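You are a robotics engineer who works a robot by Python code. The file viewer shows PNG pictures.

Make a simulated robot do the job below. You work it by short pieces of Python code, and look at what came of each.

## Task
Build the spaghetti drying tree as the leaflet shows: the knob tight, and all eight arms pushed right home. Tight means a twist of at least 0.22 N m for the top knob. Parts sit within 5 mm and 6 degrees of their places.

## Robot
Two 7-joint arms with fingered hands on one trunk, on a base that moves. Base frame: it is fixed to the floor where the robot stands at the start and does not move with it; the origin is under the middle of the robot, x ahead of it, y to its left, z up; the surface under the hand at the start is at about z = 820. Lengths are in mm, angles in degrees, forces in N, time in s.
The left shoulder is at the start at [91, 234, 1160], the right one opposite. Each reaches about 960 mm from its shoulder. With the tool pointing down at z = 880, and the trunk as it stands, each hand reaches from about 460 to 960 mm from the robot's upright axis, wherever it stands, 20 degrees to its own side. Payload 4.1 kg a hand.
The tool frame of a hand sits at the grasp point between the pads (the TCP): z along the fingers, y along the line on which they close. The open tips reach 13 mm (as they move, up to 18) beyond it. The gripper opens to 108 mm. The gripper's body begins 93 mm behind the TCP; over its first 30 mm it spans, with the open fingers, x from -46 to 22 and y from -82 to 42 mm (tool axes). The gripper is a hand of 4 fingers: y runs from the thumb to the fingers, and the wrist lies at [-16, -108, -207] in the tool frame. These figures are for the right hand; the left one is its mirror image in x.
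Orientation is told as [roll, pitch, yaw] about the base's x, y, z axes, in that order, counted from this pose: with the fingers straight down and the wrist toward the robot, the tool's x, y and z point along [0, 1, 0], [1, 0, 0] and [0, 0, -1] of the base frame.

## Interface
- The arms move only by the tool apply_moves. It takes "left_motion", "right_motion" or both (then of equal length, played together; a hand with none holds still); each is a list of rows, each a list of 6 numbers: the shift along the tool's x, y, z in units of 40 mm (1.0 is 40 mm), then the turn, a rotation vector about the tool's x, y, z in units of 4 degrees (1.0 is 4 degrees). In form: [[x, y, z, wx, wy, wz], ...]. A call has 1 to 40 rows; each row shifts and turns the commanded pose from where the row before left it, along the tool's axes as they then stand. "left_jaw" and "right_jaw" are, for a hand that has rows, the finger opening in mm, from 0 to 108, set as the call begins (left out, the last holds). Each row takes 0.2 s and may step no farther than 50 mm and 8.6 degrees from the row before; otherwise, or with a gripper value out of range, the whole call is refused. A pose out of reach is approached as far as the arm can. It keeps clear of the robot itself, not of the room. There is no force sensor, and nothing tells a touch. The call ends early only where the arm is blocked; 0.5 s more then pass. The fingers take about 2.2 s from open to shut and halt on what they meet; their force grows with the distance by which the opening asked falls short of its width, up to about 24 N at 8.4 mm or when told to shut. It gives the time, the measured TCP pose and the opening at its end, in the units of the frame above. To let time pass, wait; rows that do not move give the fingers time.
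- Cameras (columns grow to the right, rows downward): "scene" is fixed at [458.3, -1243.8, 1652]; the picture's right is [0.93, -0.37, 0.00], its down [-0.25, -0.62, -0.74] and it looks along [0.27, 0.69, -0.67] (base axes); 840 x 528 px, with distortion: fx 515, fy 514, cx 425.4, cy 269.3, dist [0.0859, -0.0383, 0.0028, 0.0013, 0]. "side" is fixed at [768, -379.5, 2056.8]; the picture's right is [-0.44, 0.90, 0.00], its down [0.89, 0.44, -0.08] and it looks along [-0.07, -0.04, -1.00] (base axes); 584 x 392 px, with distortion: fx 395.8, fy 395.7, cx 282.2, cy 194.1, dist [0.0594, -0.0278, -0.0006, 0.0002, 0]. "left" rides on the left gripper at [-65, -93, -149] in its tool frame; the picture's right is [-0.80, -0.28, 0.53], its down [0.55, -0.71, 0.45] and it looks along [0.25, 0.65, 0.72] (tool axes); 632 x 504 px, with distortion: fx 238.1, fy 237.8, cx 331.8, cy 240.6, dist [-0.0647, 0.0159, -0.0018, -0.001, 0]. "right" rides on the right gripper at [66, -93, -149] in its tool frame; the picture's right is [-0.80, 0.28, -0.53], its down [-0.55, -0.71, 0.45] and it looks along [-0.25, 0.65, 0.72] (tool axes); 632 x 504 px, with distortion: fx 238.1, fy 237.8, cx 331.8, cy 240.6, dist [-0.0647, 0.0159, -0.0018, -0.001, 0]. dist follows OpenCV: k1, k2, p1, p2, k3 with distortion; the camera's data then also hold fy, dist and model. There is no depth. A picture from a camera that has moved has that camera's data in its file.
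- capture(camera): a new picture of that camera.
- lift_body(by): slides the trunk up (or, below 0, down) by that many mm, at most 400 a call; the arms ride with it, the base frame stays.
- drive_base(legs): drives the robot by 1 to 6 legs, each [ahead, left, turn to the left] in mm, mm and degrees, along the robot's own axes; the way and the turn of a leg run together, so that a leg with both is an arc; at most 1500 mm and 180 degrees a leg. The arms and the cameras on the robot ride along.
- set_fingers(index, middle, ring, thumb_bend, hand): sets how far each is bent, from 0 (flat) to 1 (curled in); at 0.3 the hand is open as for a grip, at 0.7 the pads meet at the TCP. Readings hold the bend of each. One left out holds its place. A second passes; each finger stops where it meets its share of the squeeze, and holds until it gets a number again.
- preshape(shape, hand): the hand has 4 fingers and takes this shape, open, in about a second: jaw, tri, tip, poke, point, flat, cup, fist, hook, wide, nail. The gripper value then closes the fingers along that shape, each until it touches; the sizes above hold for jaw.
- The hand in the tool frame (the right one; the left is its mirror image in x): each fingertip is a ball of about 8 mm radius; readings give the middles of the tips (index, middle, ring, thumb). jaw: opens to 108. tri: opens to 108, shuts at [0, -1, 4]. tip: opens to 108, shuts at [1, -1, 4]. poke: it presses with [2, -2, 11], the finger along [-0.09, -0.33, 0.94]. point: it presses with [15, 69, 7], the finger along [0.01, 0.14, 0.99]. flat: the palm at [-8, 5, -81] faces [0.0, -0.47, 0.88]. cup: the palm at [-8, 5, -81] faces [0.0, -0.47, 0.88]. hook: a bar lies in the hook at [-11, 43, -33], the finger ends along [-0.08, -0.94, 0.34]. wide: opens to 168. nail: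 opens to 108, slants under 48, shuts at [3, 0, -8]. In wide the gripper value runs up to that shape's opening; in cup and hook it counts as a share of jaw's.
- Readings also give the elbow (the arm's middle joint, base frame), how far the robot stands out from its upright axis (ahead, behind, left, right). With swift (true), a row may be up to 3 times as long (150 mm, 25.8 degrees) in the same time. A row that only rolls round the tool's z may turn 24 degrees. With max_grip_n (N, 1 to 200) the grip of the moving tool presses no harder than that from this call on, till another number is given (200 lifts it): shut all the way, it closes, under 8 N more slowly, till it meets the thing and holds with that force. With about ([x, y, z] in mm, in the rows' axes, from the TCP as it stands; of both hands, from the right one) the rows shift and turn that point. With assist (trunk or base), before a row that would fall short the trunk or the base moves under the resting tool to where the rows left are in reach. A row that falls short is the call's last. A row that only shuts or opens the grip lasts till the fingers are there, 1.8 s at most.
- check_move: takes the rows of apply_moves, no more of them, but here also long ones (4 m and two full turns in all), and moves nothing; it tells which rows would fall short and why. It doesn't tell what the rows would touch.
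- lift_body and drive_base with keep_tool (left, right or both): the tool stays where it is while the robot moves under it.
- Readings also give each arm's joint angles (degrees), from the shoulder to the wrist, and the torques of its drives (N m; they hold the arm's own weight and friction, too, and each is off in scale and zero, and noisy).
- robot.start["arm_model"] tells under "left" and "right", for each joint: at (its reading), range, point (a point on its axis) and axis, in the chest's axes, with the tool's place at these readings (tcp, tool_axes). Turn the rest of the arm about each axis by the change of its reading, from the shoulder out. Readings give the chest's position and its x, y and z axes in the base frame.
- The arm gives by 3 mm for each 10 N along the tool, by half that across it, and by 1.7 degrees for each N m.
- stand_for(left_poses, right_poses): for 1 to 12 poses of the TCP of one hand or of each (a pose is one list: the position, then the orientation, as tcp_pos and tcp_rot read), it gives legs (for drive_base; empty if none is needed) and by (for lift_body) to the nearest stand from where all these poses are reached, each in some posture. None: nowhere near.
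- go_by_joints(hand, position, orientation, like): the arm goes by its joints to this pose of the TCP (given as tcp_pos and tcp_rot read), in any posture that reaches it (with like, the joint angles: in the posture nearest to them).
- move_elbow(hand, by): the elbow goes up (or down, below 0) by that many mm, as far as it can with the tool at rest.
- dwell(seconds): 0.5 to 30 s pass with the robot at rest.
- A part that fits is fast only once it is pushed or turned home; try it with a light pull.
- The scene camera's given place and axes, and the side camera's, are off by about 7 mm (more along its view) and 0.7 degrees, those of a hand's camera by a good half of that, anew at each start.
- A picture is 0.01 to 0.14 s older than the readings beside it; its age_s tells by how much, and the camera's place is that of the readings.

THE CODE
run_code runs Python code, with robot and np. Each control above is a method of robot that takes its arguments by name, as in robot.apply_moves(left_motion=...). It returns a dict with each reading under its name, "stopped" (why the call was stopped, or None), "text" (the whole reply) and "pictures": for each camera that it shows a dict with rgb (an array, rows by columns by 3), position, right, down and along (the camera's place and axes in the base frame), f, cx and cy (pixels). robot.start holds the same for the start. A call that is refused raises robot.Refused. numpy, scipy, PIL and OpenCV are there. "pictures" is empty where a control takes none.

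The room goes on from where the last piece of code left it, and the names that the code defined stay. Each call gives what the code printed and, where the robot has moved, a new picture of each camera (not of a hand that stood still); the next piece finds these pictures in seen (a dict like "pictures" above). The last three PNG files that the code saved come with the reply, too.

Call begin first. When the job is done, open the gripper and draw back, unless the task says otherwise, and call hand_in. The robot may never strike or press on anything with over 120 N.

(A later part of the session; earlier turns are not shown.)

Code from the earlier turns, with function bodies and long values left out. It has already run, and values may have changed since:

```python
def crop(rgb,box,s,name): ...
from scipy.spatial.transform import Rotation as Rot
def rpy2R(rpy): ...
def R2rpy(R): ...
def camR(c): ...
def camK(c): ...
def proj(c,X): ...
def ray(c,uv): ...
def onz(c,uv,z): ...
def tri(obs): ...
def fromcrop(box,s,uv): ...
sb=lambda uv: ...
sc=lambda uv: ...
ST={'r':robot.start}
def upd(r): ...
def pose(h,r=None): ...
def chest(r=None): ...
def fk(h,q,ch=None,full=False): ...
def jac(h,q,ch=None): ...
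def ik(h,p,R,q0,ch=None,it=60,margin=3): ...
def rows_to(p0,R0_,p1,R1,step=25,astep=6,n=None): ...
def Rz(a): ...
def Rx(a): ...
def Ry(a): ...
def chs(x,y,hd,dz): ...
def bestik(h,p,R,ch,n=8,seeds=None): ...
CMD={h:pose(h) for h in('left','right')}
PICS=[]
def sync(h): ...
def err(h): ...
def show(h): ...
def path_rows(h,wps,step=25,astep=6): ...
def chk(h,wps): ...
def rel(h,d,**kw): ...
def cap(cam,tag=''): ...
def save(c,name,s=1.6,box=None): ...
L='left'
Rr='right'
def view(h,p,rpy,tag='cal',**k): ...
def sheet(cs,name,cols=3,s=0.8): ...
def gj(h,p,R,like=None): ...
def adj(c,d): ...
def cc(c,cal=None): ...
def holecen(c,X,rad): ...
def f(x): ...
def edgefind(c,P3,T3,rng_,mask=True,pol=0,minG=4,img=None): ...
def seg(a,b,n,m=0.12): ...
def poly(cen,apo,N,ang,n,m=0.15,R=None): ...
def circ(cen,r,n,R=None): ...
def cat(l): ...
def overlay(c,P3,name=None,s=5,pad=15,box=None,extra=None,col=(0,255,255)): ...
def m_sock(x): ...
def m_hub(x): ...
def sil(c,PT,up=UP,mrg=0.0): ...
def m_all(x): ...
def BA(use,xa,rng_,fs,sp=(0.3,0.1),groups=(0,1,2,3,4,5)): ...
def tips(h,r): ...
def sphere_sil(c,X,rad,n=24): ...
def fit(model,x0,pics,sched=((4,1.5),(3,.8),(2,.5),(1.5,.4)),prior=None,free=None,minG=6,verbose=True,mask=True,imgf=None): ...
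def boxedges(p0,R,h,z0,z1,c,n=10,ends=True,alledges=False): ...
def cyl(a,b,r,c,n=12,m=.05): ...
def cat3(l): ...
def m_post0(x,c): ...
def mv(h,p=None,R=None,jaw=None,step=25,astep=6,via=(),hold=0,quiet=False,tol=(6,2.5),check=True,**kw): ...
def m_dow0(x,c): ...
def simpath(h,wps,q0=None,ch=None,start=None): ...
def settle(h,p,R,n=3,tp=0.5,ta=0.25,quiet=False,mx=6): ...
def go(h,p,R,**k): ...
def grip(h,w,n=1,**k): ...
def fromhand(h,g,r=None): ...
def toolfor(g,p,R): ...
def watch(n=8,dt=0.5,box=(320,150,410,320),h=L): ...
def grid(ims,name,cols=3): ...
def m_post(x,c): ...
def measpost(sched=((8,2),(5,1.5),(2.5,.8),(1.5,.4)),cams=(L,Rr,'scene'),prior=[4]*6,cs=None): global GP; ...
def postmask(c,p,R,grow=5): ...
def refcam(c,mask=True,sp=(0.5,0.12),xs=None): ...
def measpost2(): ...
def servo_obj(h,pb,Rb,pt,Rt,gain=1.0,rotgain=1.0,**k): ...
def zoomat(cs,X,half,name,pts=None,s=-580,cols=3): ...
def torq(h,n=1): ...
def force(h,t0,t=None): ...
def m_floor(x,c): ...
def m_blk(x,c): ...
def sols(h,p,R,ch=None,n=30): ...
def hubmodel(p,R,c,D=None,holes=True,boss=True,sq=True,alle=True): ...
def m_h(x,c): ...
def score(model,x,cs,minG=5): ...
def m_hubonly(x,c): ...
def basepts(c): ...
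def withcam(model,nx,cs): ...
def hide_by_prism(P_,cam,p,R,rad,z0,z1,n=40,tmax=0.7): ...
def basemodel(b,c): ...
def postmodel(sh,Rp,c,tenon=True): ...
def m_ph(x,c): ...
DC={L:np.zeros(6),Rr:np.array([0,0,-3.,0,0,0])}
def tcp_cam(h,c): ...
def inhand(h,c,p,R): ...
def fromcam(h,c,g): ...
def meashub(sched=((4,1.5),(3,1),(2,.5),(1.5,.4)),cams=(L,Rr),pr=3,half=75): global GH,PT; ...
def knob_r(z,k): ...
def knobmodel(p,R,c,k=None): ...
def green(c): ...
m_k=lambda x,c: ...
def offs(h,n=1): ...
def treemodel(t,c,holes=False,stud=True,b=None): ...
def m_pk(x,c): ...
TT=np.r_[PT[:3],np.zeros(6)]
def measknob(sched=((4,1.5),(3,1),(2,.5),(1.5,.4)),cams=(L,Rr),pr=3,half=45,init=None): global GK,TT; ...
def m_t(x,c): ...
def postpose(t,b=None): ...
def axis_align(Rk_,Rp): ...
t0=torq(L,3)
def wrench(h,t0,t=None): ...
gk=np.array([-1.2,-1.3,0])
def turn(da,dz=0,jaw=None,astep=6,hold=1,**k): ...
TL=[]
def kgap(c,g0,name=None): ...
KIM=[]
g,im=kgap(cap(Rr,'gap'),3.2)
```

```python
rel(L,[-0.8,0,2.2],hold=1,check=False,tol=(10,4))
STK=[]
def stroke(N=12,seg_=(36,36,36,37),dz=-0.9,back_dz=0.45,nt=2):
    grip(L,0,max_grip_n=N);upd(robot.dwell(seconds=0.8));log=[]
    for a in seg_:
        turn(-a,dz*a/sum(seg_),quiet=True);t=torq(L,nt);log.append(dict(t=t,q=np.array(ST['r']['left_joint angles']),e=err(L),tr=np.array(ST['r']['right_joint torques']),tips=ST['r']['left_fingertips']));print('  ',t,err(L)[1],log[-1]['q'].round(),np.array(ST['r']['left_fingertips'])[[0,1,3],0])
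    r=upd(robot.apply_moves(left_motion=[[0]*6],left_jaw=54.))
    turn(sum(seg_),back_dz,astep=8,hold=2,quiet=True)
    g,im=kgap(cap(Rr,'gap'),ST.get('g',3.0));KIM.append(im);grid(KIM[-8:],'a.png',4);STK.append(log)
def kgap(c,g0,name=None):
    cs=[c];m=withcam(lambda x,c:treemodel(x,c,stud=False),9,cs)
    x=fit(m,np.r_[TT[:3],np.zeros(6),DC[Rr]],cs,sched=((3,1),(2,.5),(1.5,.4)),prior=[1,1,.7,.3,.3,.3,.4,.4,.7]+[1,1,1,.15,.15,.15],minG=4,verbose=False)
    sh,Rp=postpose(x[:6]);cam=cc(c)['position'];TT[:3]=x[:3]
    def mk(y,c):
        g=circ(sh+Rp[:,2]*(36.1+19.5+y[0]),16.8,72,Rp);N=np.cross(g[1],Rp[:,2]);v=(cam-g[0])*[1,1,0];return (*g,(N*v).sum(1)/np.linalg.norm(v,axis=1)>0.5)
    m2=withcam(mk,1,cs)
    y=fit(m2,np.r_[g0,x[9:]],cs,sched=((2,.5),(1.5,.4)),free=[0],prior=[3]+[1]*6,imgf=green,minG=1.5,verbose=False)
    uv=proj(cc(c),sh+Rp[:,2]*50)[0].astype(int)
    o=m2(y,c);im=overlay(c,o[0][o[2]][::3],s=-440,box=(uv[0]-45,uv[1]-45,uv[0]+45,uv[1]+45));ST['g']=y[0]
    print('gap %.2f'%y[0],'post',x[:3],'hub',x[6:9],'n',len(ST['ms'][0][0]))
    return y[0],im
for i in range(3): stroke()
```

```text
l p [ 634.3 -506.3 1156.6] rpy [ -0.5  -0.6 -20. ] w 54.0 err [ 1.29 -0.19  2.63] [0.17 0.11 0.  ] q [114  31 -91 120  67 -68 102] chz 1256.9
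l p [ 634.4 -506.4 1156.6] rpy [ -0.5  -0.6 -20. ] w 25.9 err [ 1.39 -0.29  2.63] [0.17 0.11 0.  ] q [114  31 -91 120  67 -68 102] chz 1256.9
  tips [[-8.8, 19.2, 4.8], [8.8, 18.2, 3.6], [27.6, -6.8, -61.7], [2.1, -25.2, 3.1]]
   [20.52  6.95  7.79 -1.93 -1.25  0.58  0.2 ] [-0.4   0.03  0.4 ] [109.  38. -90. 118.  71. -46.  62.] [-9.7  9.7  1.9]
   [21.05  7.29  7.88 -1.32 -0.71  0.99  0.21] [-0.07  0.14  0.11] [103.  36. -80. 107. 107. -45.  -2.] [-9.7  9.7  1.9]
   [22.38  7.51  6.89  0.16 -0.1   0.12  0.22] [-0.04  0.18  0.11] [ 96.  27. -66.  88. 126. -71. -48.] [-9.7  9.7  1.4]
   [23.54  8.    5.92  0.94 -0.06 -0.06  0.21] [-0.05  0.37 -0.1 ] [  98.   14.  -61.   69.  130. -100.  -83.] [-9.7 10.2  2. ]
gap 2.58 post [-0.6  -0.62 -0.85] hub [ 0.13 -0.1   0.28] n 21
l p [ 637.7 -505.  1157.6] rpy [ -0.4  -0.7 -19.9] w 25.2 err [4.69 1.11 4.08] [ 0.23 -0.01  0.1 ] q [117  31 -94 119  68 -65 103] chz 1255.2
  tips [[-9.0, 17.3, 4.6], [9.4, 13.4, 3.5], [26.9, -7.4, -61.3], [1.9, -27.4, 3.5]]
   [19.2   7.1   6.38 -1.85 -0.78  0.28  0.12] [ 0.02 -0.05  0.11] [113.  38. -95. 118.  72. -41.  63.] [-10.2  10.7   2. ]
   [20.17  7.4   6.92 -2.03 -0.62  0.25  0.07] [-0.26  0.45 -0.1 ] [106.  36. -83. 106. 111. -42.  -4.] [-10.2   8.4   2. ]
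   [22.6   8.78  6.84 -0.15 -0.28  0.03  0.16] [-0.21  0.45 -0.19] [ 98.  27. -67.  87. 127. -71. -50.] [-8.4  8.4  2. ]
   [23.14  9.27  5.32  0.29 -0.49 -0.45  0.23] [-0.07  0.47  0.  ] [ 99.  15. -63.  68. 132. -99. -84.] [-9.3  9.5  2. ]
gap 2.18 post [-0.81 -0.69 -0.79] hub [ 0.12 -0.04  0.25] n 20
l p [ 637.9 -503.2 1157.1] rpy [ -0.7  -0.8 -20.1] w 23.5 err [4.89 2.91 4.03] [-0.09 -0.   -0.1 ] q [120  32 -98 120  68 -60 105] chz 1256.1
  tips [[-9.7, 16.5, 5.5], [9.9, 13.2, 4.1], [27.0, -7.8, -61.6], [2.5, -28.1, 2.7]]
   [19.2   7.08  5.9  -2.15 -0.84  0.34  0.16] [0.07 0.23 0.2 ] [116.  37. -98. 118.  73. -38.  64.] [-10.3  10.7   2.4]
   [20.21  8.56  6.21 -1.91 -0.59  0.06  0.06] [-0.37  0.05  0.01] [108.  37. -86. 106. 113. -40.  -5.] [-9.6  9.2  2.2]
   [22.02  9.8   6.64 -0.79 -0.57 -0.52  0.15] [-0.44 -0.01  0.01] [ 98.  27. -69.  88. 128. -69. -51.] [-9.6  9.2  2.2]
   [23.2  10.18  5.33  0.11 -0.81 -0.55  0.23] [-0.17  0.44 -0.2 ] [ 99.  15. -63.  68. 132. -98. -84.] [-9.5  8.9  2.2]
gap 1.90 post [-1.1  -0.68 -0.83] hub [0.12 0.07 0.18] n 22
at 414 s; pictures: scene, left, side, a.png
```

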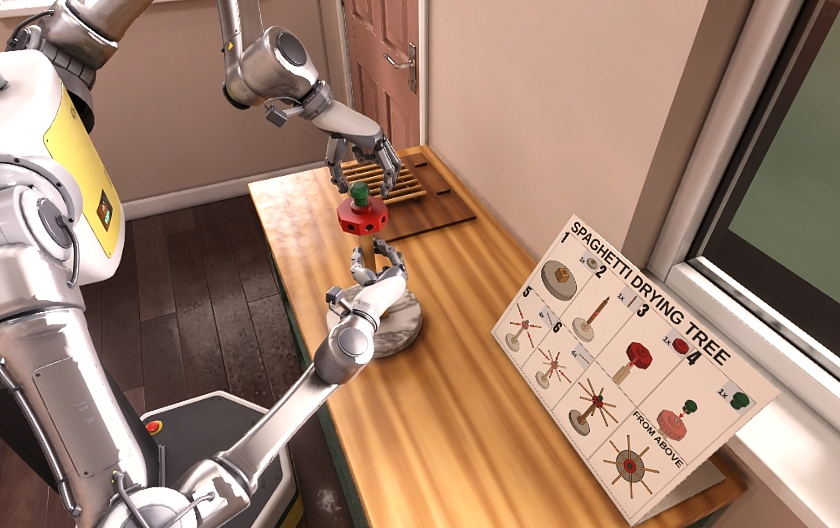

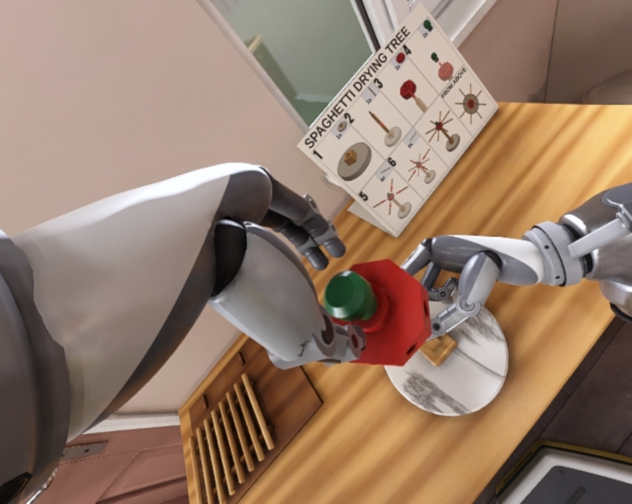

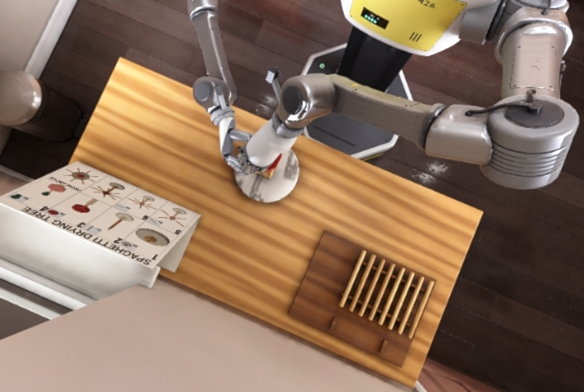

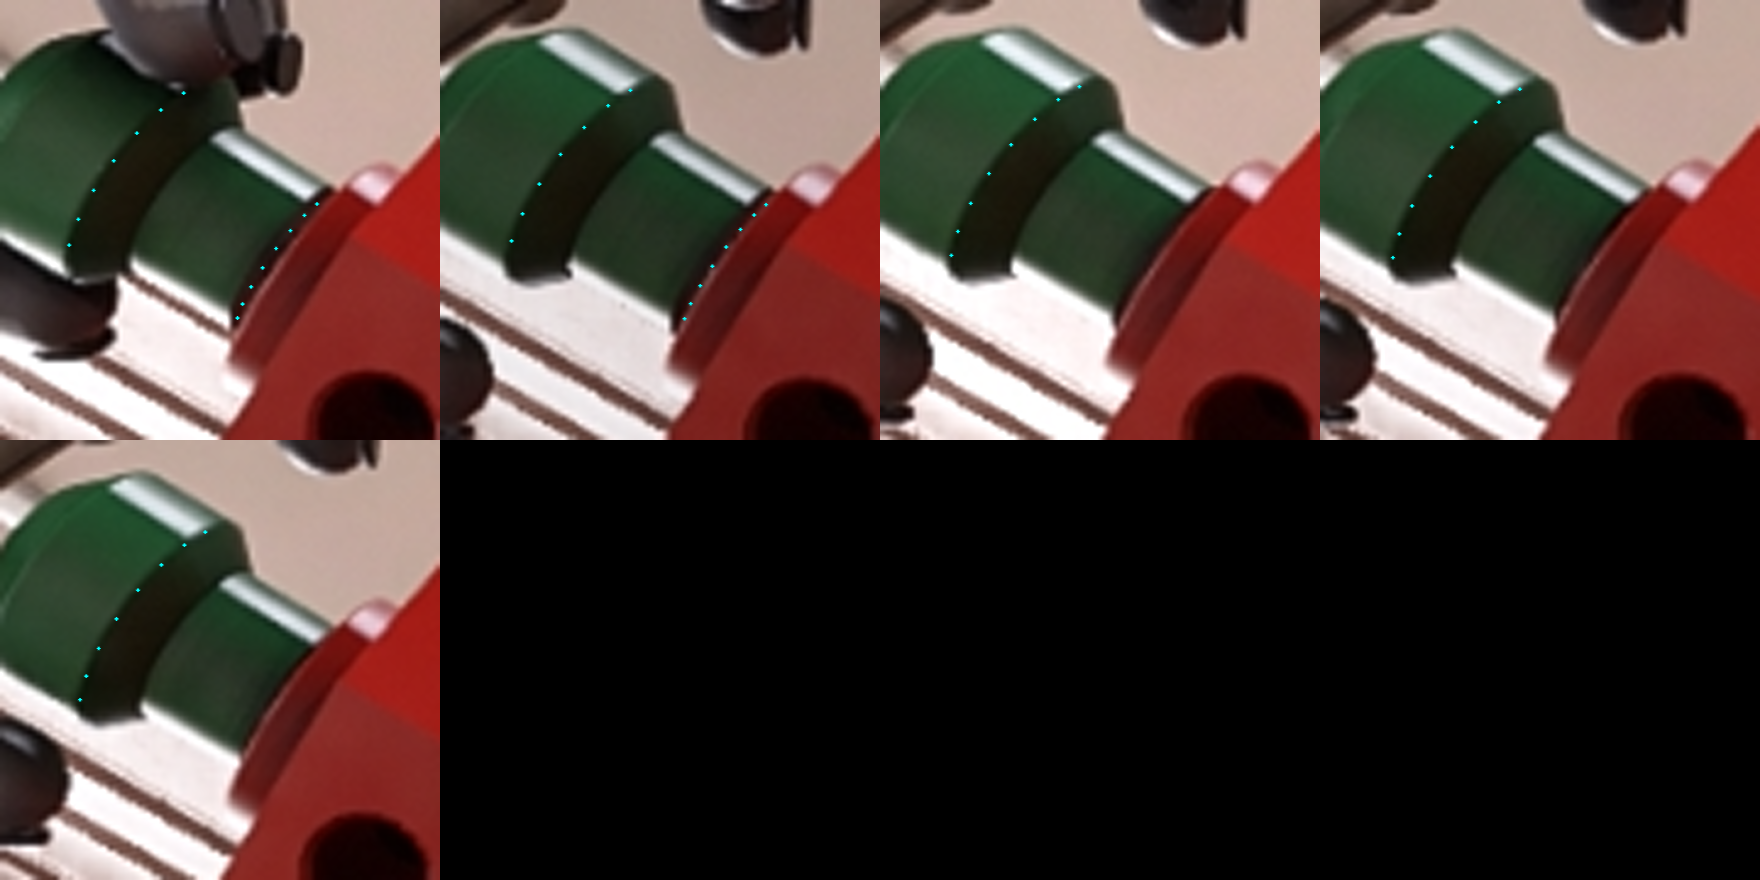

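```python
def resync(h):
    o=offs(h);CMD[h]=(CMD[h][0]+o,CMD[h][1]);return o
def centre_knob(dz=0):
    o=resync(L);sh,Rp=postpose(np.r_[-0.3,-0.5,0,0,0,0]);sh2,_=postpose(np.r_[TT[:3],0,0,0]);sh=0.5*(sh+sh2)
    tgt=sh+Rp[:,2]*(36.1+25.5+ST['g']+3.6+dz)-CMD[L][1]@gk
    print('resync',o,'move',tgt-CMD[L][0]);mv(L,tgt,hold=1,quiet=True,check=False)
for i in range(3):
    centre_knob();stroke()
```

```text
resync [6.6  3.47 4.55] move [-5.19 -2.11  0.35]
l p [ 635.2 -505.8 1158.2] rpy [ -0.7  -0.6 -20.1] w 28.0 err [ 0.79 -1.06  0.69] [-0.02  0.18 -0.1 ] q [ 124   31 -102  120   69  -56  107] chz 1256.7
  tips [[-9.5, 16.5, 5.4], [8.0, 19.9, 5.6], [26.6, -7.9, -60.2], [1.6, -28.0, 2.9]]
   [17.7   6.92  4.76 -2.8  -0.64  0.27  0.16] [-0.12 -0.02  0.  ] [ 120.   37. -103.  118.   71.  -33.   68.] [-9.7 10.4  1.9]
   [20.36  6.75  7.17 -2.75 -0.81  1.16  0.14] [-0.26  0.25  0.11] [110.  37. -88. 107. 115. -38.  -6.] [-8.9  8.4  2. ]
   [23.02  6.83  7.52 -0.94 -0.34  1.09  0.07] [ 0.    0.4  -0.09] [ 99.  28. -70.  88. 130. -69. -51.] [-8.9  8.4  2.1]
   [24.25  7.95  6.98  0.77  0.27  0.66  0.14] [-0.12  0.25  0.3 ] [100.  16. -65.  69. 134. -97. -84.] [-10.2   8.4   2.1]
gap 1.38 post [-1.15 -0.59 -0.84] hub [ 0.09 -0.    0.2 ] n 20
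resync [ 0.19  0.82 -0.7 ] move [ 0.01 -0.72  0.63]
l p [ 634.6 -505.1 1157.6] rpy [ -0.7  -0.6 -20.3] w 27.4 err [-0.01 -0.45  0.61] [-0.02  0.18 -0.3 ] q [ 129   30 -107  120   70  -51  109] chz 1256.9
  tips [[-8.5, 17.2, 4.0], [9.7, 17.9, 4.7], [26.9, -8.0, -61.0], [1.3, -26.9, 3.1]]
   [18.36  8.38  4.64 -4.03 -0.6   0.12  0.11] [-0.07 -0.11  0.21] [ 125.   36. -109.  118.   71.  -27.   71.] [-9.6  9.6  2.1]
   [20.42  8.2   6.75 -3.4  -0.76  0.8   0.1 ] [-0.17  0.04 -0.29] [112.  37. -89. 106. 117. -36.  -8.] [-9.6 10.3  2.1]
   [22.8   7.29  7.35 -1.22 -0.41  0.92  0.08] [-0.2   0.31  0.01] [100.  28. -72.  88. 131. -68. -52.] [-9.6  9.3  2.1]
   [24.81  8.19  7.18  0.15 -0.01  0.56  0.09] [ 0.17  0.33 -0.2 ] [100.  15. -65.  69. 133. -98. -85.] [-9.6  8.8  2.6]
gap 1.01 post [-1.07 -0.42 -0.84] hub [0.03 0.06 0.25] n 20
resync [2.51 1.05 0.9 ] move [-2.18 -1.2  -0.81]
l p [ 632.6 -506.4 1157.5] rpy [ -0.5  -0.7 -20. ] w 29.5 err [-2.34 -1.6   0.87] [0.14 0.02 0.  ] q [ 131   29 -110  120   70  -48  110] chz 1255.2
  tips [[-9.8, 17.3, 3.8], [8.9, 19.8, 4.5], [27.1, -7.6, -59.8], [2.0, -26.8, 3.2]]
   [19.29  8.14  4.87 -4.82 -0.69  0.41  0.15] [-0.18  0.06  0.1 ] [ 128.   35. -112.  118.   70.  -24.   73.] [-9.   9.7  1.9]
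   [21.34  7.79  7.96 -3.91 -1.02  1.48  0.15] [-0.17  0.14 -0.19] [113.  36. -90. 106. 118. -36.  -8.] [-9.   9.7  1.9]
   [22.97  7.38  7.42 -1.22 -0.45  0.93  0.07] [-0.06  0.33  0.11] [100.  28. -72.  88. 131. -68. -52.] [-9.   9.7  1.9]
   [24.36  7.73  7.24  0.51  0.36  0.72  0.1 ] [ 0.39  0.28 -0.09] [101.  16. -66.  69. 134. -97. -85.] [-9.  10.2  1.9]
gap 0.53 post [-1.05 -0.47 -0.79] hub [0.09 0.01 0.3 ] n 21
at 472 s; pictures: scene, left, side, a.png
```

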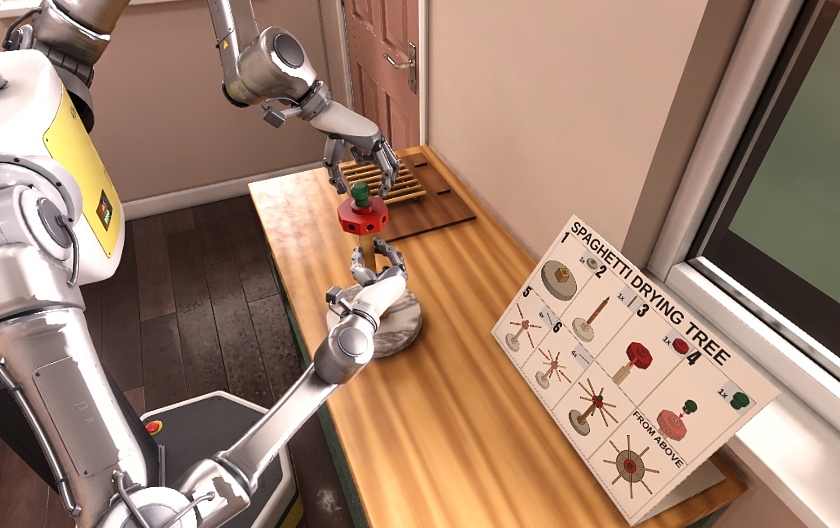

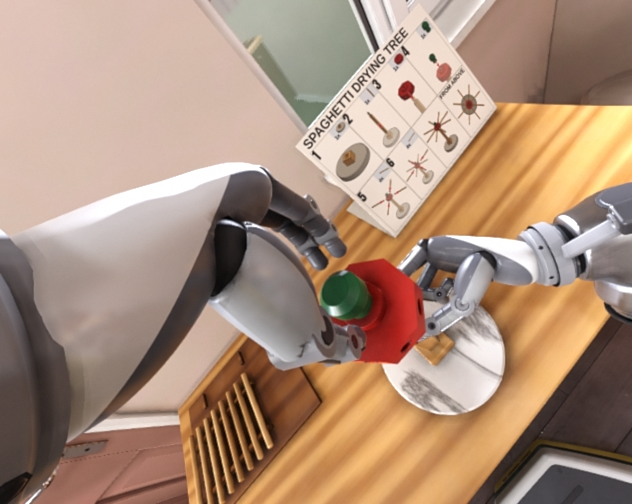

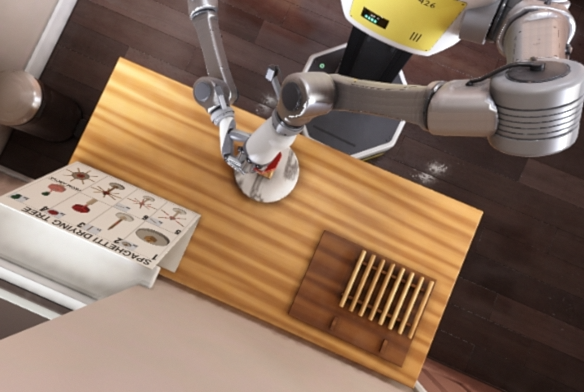

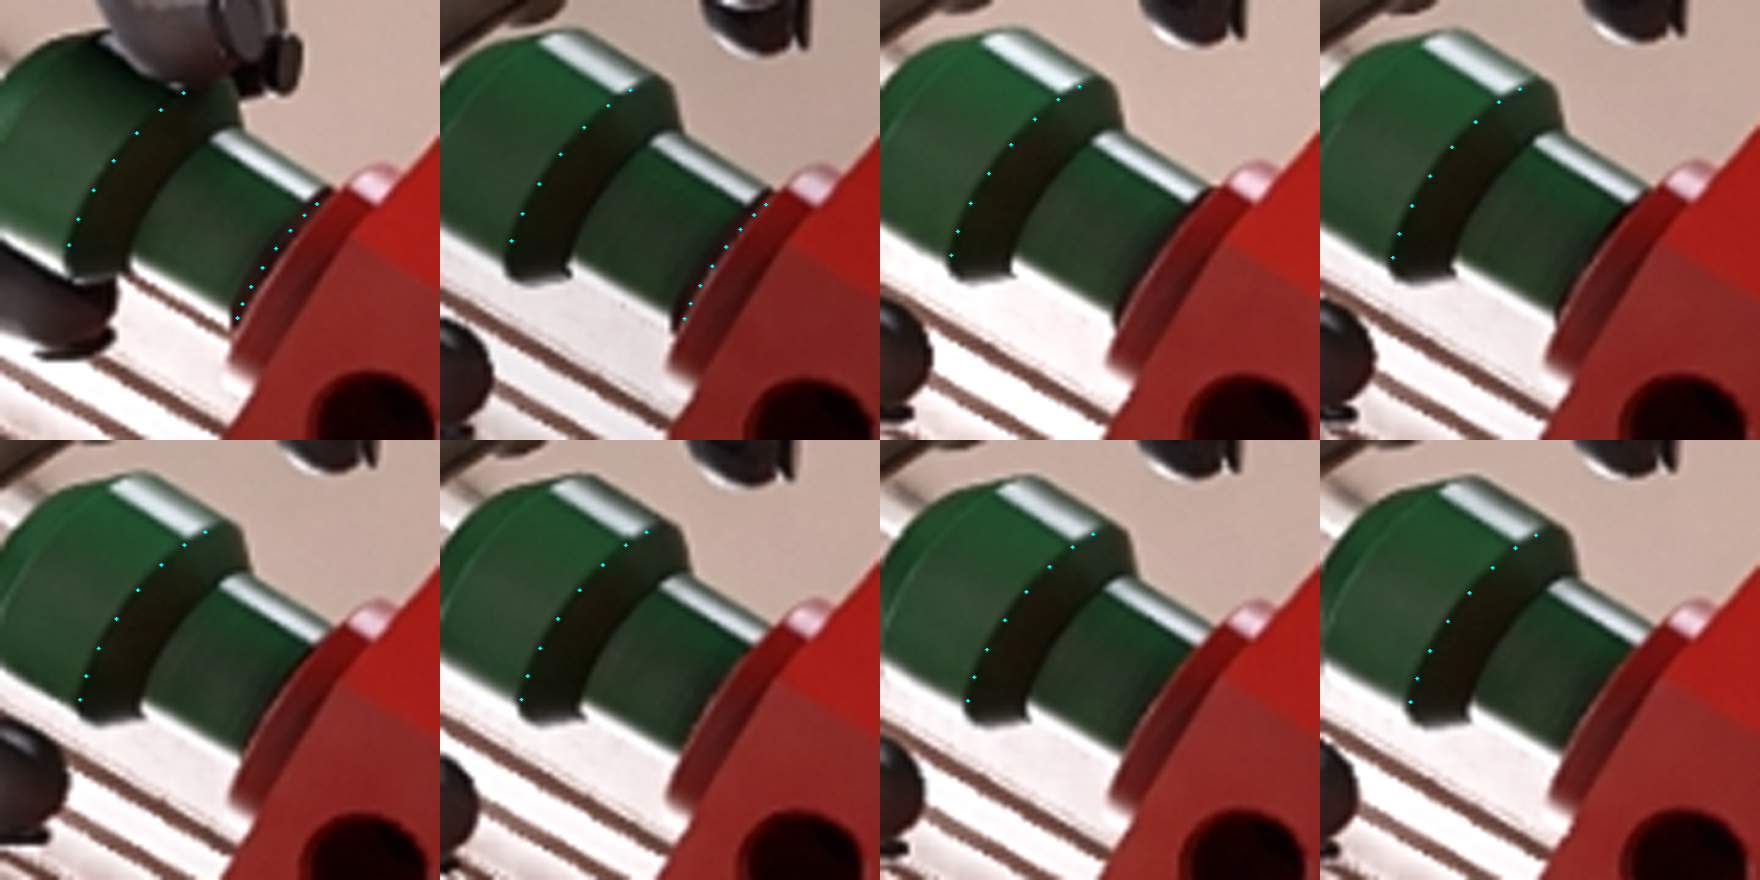

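```python
def wrench(h,t0,t):
    J,_,_=jac(h,ST['r'][h+'_joint angles']);A=np.c_[J[:3].T/1000,J[3:].T];w=1/np.array([.2,.2,.15,.15,.04,.04,.02])
    Aw=np.vstack([A*w[:,None],np.diag([1/10,1/10,1/10,1/.1,1/.1,1/1.])])
    return np.linalg.lstsq(Aw,np.r_[(t-t0)*w,np.zeros(6)],rcond=None)[0]
def stroke2(N=14,seg_=(36,36,36,37),dz=-0.5,nt=6):
    grip(L,0,max_grip_n=N);upd(robot.dwell(seconds=0.8))
    for a in seg_:
        turn(-a,dz*a/sum(seg_),quiet=True);t=torq(L,2);print('  ',t,err(L)[1],np.array(ST['r']['left_fingertips'])[[0,1,3],:2].ravel(),ST['r']['right_joint torques'][4:])
    t1=torq(L,nt);r=upd(robot.apply_moves(left_motion=[[0]*6],left_jaw=54.));upd(robot.dwell(seconds=.5));t0=torq(L,nt)
    print('  dtau',t1-t0,'wrench',wrench(L,t0,t1))
    turn(sum(seg_),0,astep=8,hold=2,quiet=True)
    g,im=kgap(cap(Rr,'gap'),ST.get('g',3.0));KIM.append(im);grid(KIM[-8:],'a.png',4)
upd(robot.move_elbow(hand=L,by=-70));show(L)
for i in range(2):
    centre_knob();stroke2()
```

```text
l p [ 636. -506. 1157.] rpy [ -0.7  -0.6 -20.2] w 54.5 err [ 1.06 -1.2   0.82] [-0.02  0.18 -0.2 ] q [120  31 -97 120  68 -61 104] chz 1256.2
resync [ 1.46 -1.07  1.37] move [-1.56  1.02 -1.4 ]
l p [ 634.9 -504.7 1156.7] rpy [ -0.8  -0.7 -20.2] w 24.6 err [0.05 0.16 0.54] [-0.14  0.12 -0.2 ] q [119  32 -98 120  68 -61 105] chz 1256.2
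  tips [[-9.1, 18.7, 4.8], [9.7, 17.9, 5.2], [27.5, -8.0, -66.2], [1.8, -24.4, 3.9]]
   [19.55  6.72  6.54 -2.41 -0.97  0.53  0.22] [-0.12  0.34  0.1 ] [ -9.8  17.6  10.3  16.7   1.8 -24.4] [-0.52, 0.81, -0.16]
   [21.16  6.88  7.08 -1.96 -0.77  0.91  0.17] [-0.27  0.15 -0.09] [ -9.8  17.6   8.7  17.7   2.3 -23.7] [-0.49, 0.73, -0.13]
   [22.82  7.04  7.06 -0.33 -0.28  0.68  0.15] [-0.12  0.25  0.01] [ -9.8  17.6   8.7  17.7   2.3 -23.7] [-0.6, 1.04, -0.16]
   [22.66  7.75  6.31  1.04  0.16  0.33  0.11] [ 0.03  0.08 -0.3 ] [ -9.8  17.6   8.7  17.7   2.3 -23.7] [-0.61, 1.05, -0.13]
  dtau [-0.03  0.18  0.02 -0.11 -0.2   0.09 -0.06] wrench [ 0.82 -0.32 -0.12 -0.01 -0.02 -0.03]
gap 0.18 post [-1.1  -0.56 -0.73] hub [0.12 0.06 0.25] n 21
resync [-0.12  1.56  1.2 ] move [-0.06 -1.46 -1.06]
l p [ 635.8 -505.5 1155.9] rpy [ -0.4  -0.7 -20.3] w 26.8 err [ 1.13 -0.74  0.11] [ 0.23 -0.01 -0.3 ] q [ 123   31 -101  120   69  -57  106] chz 1255.8
  tips [[-9.7, 16.6, 3.8], [9.7, 16.5, 4.1], [27.2, -7.7, -61.9], [2.3, -26.0, 3.6]]
   [18.55  7.7   5.12 -2.92 -0.78  0.17  0.12] [ 0.04  0.09 -0.2 ] [-10.   15.7   8.   16.2   2.3 -26. ] [-0.47, 0.89, -0.19]
   [19.2   6.8   5.61 -2.68 -0.84  0.51  0.05] [-0.15  0.54 -0.1 ] [-10.   15.7   8.   16.2   2.3 -26. ] [-0.64, 1.2, -0.1]
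   [21.77  6.91  6.1  -0.89 -0.62  0.61  0.07] [-0.23  0.59 -0.19] [-10.   15.7   8.   16.2   2.3 -26. ] [-0.79, 1.44, -0.24]
   [23.05  7.9   5.74  0.31 -0.36  0.44  0.1 ] [-0.12  0.25 -0.2 ] [ -9.1  16.6   8.   16.2   2.3 -26. ] [-0.88, 1.4, -0.23]
  dtau [ 0.04  0.74 -0.27 -0.6  -0.65  0.16 -0.11] wrench [ 2.65 -0.53 -0.37  0.02 -0.04 -0.04]
gap -0.29 post [-1.05 -0.62 -0.84] hub [0.12 0.01 0.17] n 20
at 523 s; pictures: scene, left, side, a.png
```

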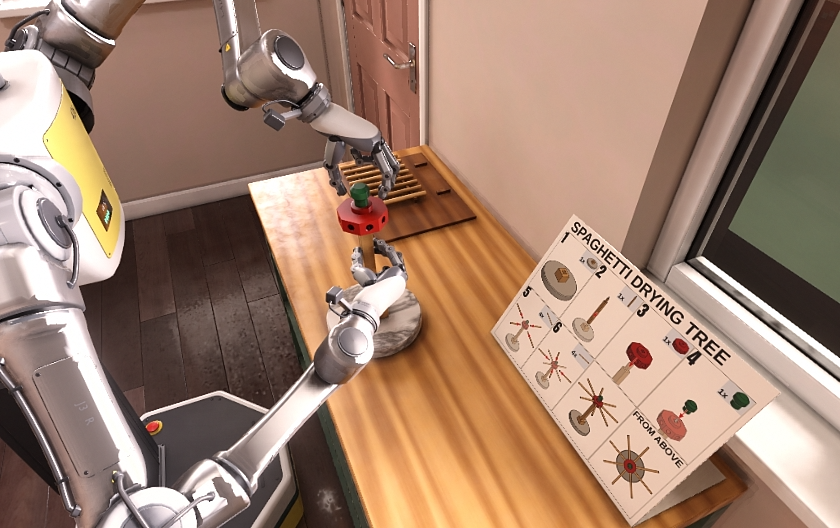

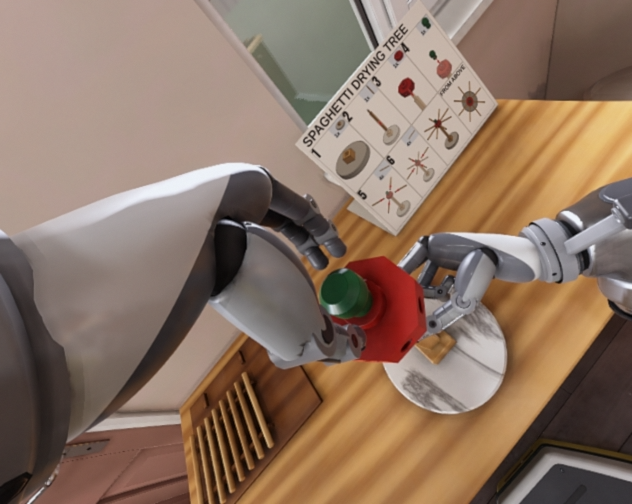

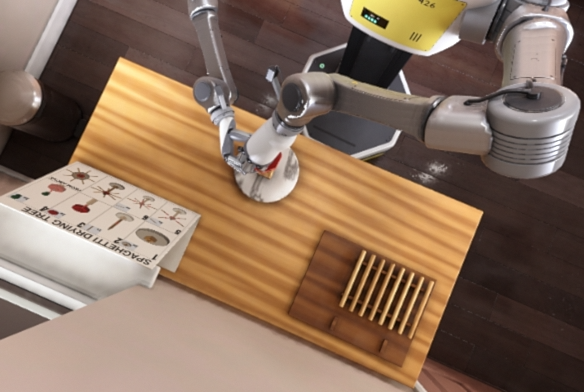

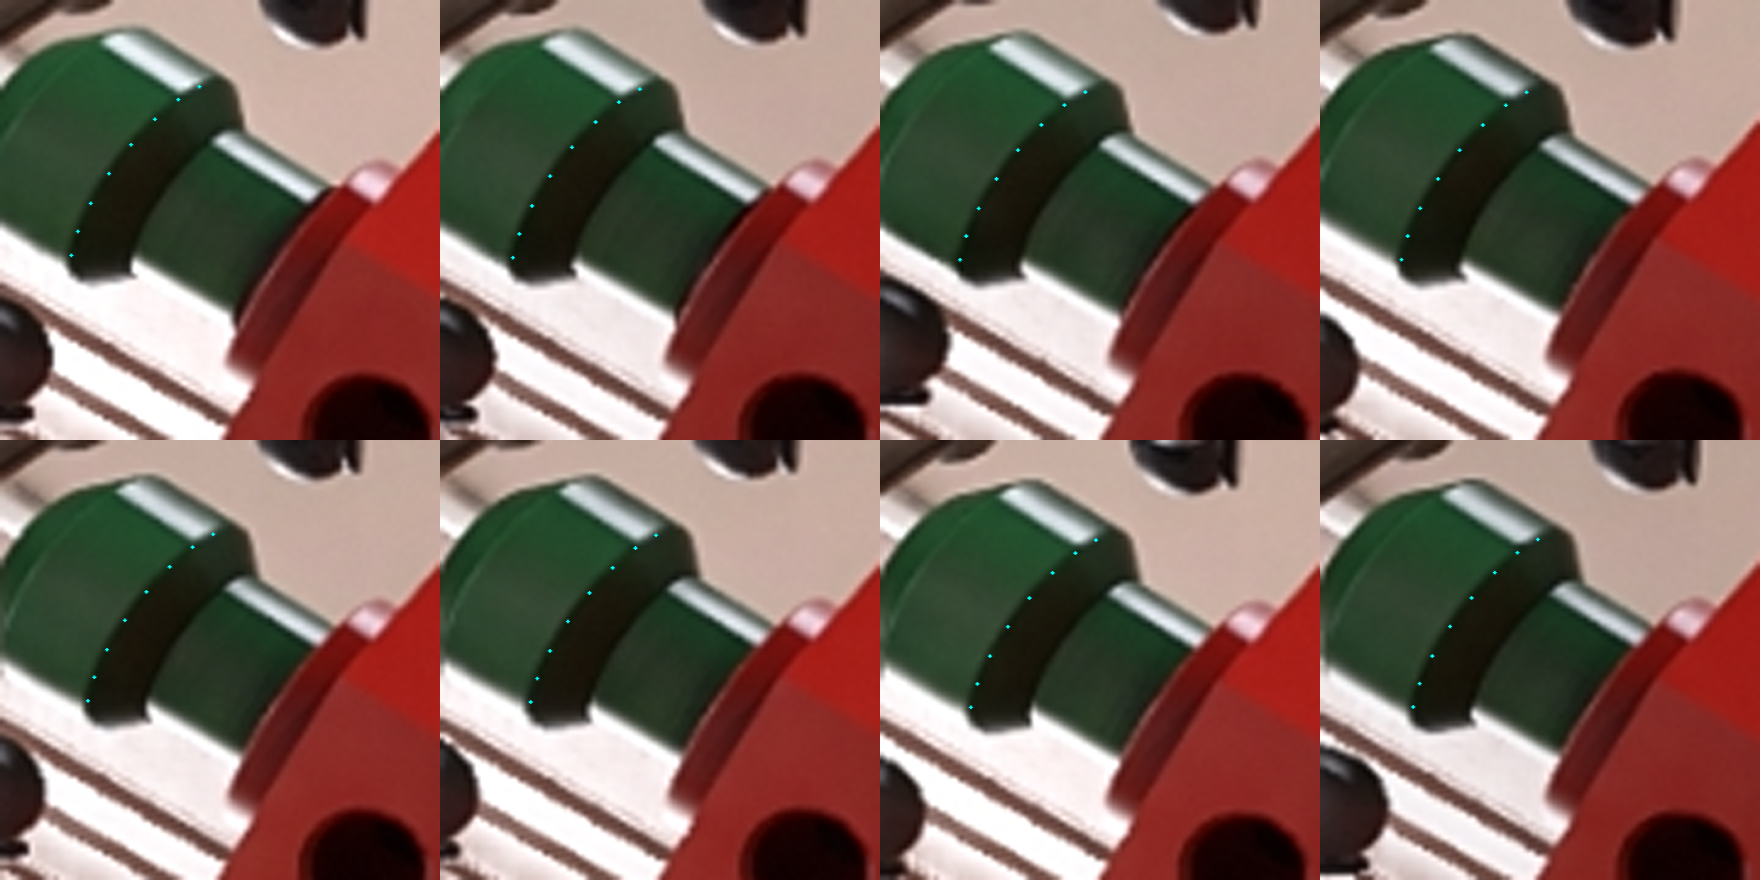

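```python
centre_knob();stroke2(N=16)
```

```text
resync [ 2.29  0.74 -1.66] move [-2.41 -0.84  1.69]
l p [ 633.3 -505.3 1156.8] rpy [ -0.4  -0.5 -20.2] w 25.5 err [-1.25 -0.45  1.47] [ 0.3   0.17 -0.2 ] q [ 127   30 -106  120   70  -53  108] chz 1256.8
  tips [[-9.8, 19.1, 4.3], [10.1, 18.8, 3.5], [26.7, -7.1, -65.4], [0.7, -22.3, 3.3]]
   [18.52  7.58  4.92 -3.7  -0.75  0.36  0.17] [-0.01  0.17 -0.4 ] [ -9.8  19.1   9.5  19.1   0.7 -22.3] [-0.75, 1.07, -0.16]
   [21.73  7.45  8.16 -3.29 -0.79  1.42  0.22] [ 0.05  0.44 -0.5 ] [ -9.8  19.1   9.5  19.1   0.7 -22.3] [-0.64, 0.88, -0.2]
   [22.75  6.83  7.36 -0.5  -0.1   0.94  0.11] [ 0.02  0.26 -0.19] [ -9.8  19.1   9.9  18.9   0.7 -22.3] [-0.8, 1.19, -0.15]
   [23.19  6.74  6.43  0.66  0.27  0.57  0.07] [ 0.2  -0.18 -0.3 ] [ -9.8  19.1   9.9  18.9   0.7 -22.3] [-0.83, 1.05, -0.21]
  dtau [ 0.33 -0.37  0.31 -0.05 -0.09  0.4  -0.11] wrench [ 0.7  -1.74  0.11  0.   -0.02 -0.04]
gap -0.45 post [-0.91 -0.65 -1.04] hub [ 0.15 -0.06 -0.  ] n 20
at 549 s; pictures: scene, side, a.png
```

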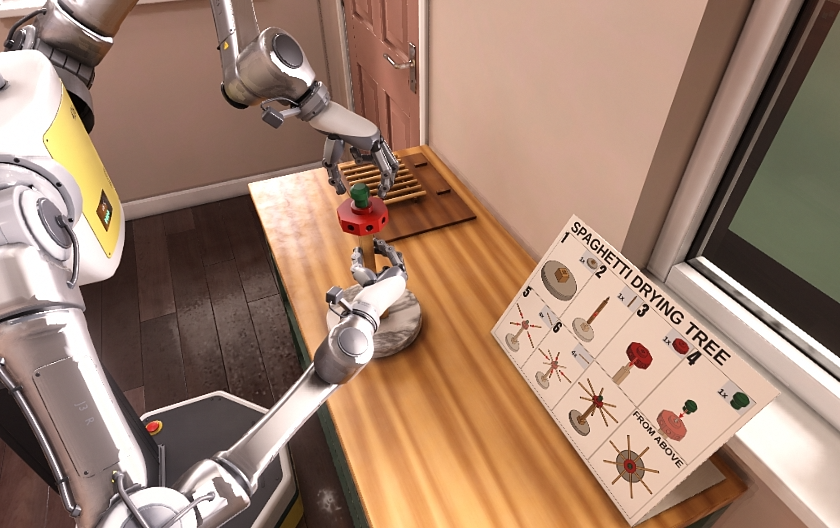

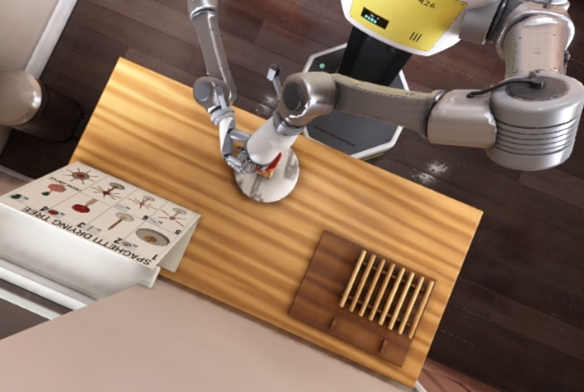

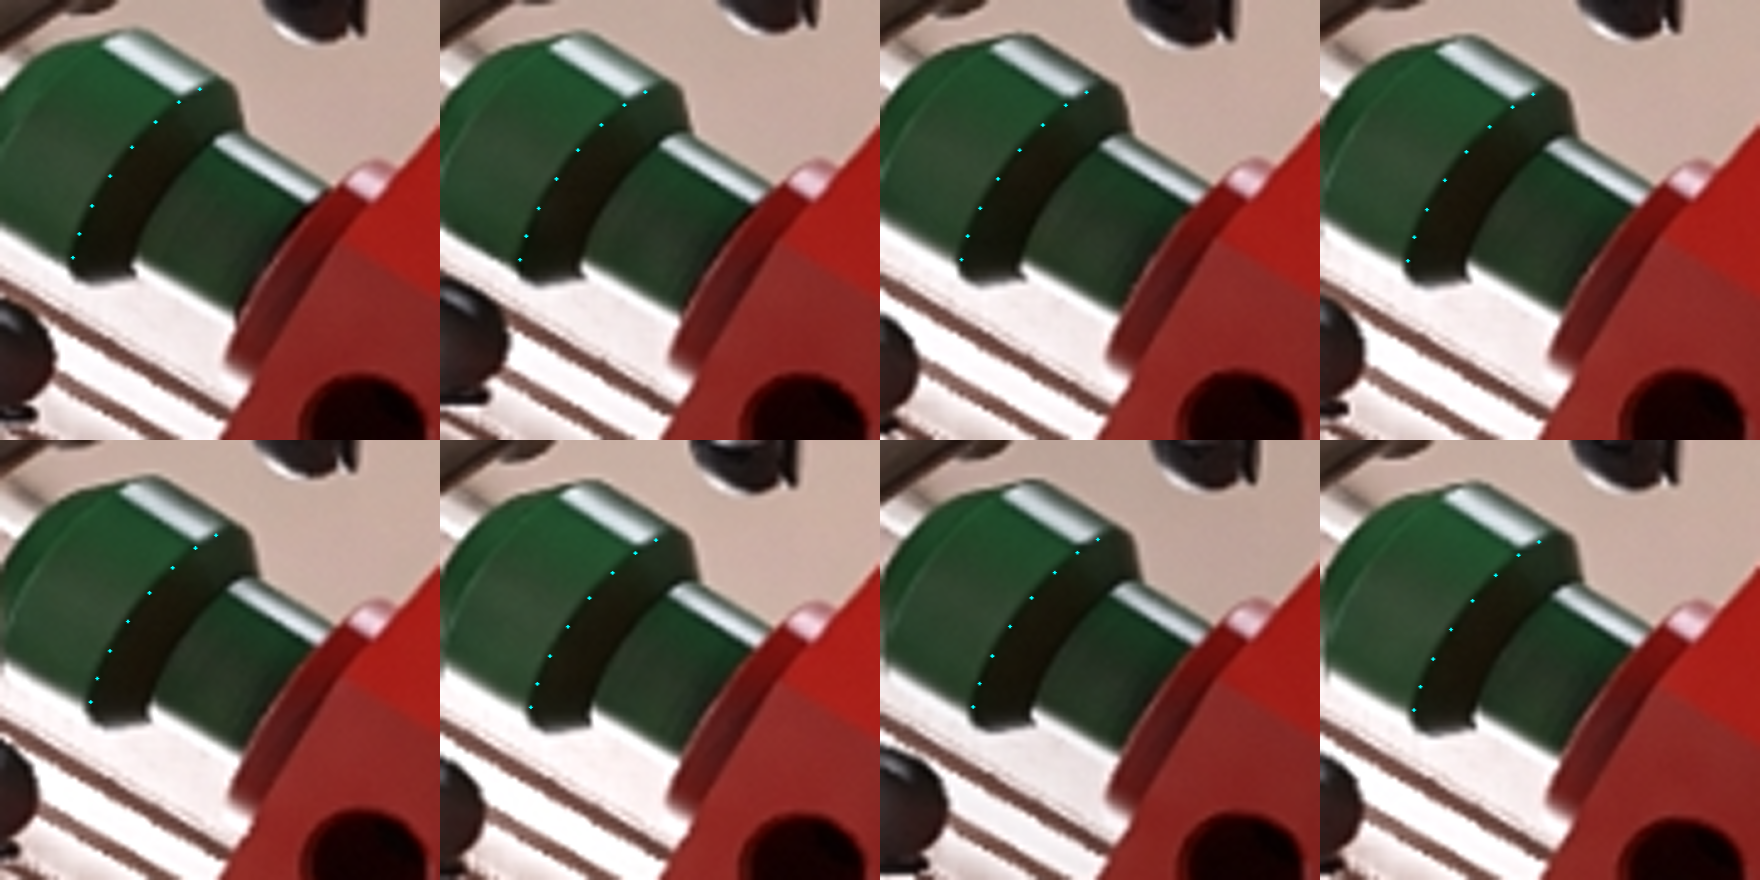

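```python
centre_knob();stroke2(N=16,seg_=(24,24,24,24,24,25))
```

```text
resync [0.7  0.18 1.66] move [-0.75 -0.45 -1.32]
l p [ 632.7 -506.  1155.9] rpy [ -0.9  -0.6 -20.4] w 26.3 err [-1.81 -0.88  0.73] [-0.2   0.25 -0.4 ] q [ 129   30 -108  120   69  -50  109] chz 1256.6
  tips [[-9.6, 19.1, 4.7], [10.5, 17.9, 4.2], [26.9, -6.6, -60.9], [2.1, -25.2, 3.3]]
   [18.3   7.54  4.68 -4.04 -0.72  0.03  0.12] [0.22 0.14 0.1 ] [-10.2  17.7  10.6  18.    0.8 -24.3] [-0.64, 1.0, -0.15]
   [19.16  9.07  4.72 -4.93 -0.7   0.9   0.05] [ 0.25  0.38 -0.1 ] [-10.2  17.7  10.6  18.    0.5 -23.9] [-0.67, 1.11, -0.21]
   [20.25  7.08  6.78 -2.3  -0.7   0.81 -0.02] [-0.06  0.34 -0.2 ] [ -9.3  18.4  10.6  18.    0.5 -23.9] [-0.54, 0.89, -0.17]
   [21.91  7.2   7.3  -1.   -0.55  0.67 -0.12] [-0.14  0.32  0.31] [ -9.3  18.4  10.6  18.    0.7 -23.7] [-0.79, 1.17, -0.14]
   [22.78  7.58  6.21  0.47  0.28 -0.54  0.07] [-0.16  0.31 -0.19] [-10.9  19.8   9.5  16.1   0.7 -23.7] [-0.26, 0.35, -0.12]
   [21.91 10.5   4.36  0.91  0.08 -2.25  0.42] [-0.19  0.13 -0.2 ] [ -8.5  20.    9.4  12.8   1.5 -21.9] [-0.09, -0.06, -0.1]
  dtau [-0.94  2.65 -1.64  0.15 -0.24 -2.29  0.22] wrench [-1.03  8.92  0.2   0.1  -0.02 -0.21]
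gap -0.54 post [-0.95 -0.74 -1.19] hub [ 0.07 -0.03 -0.16] n 22
at 578 s; pictures: scene, side, a.png
```

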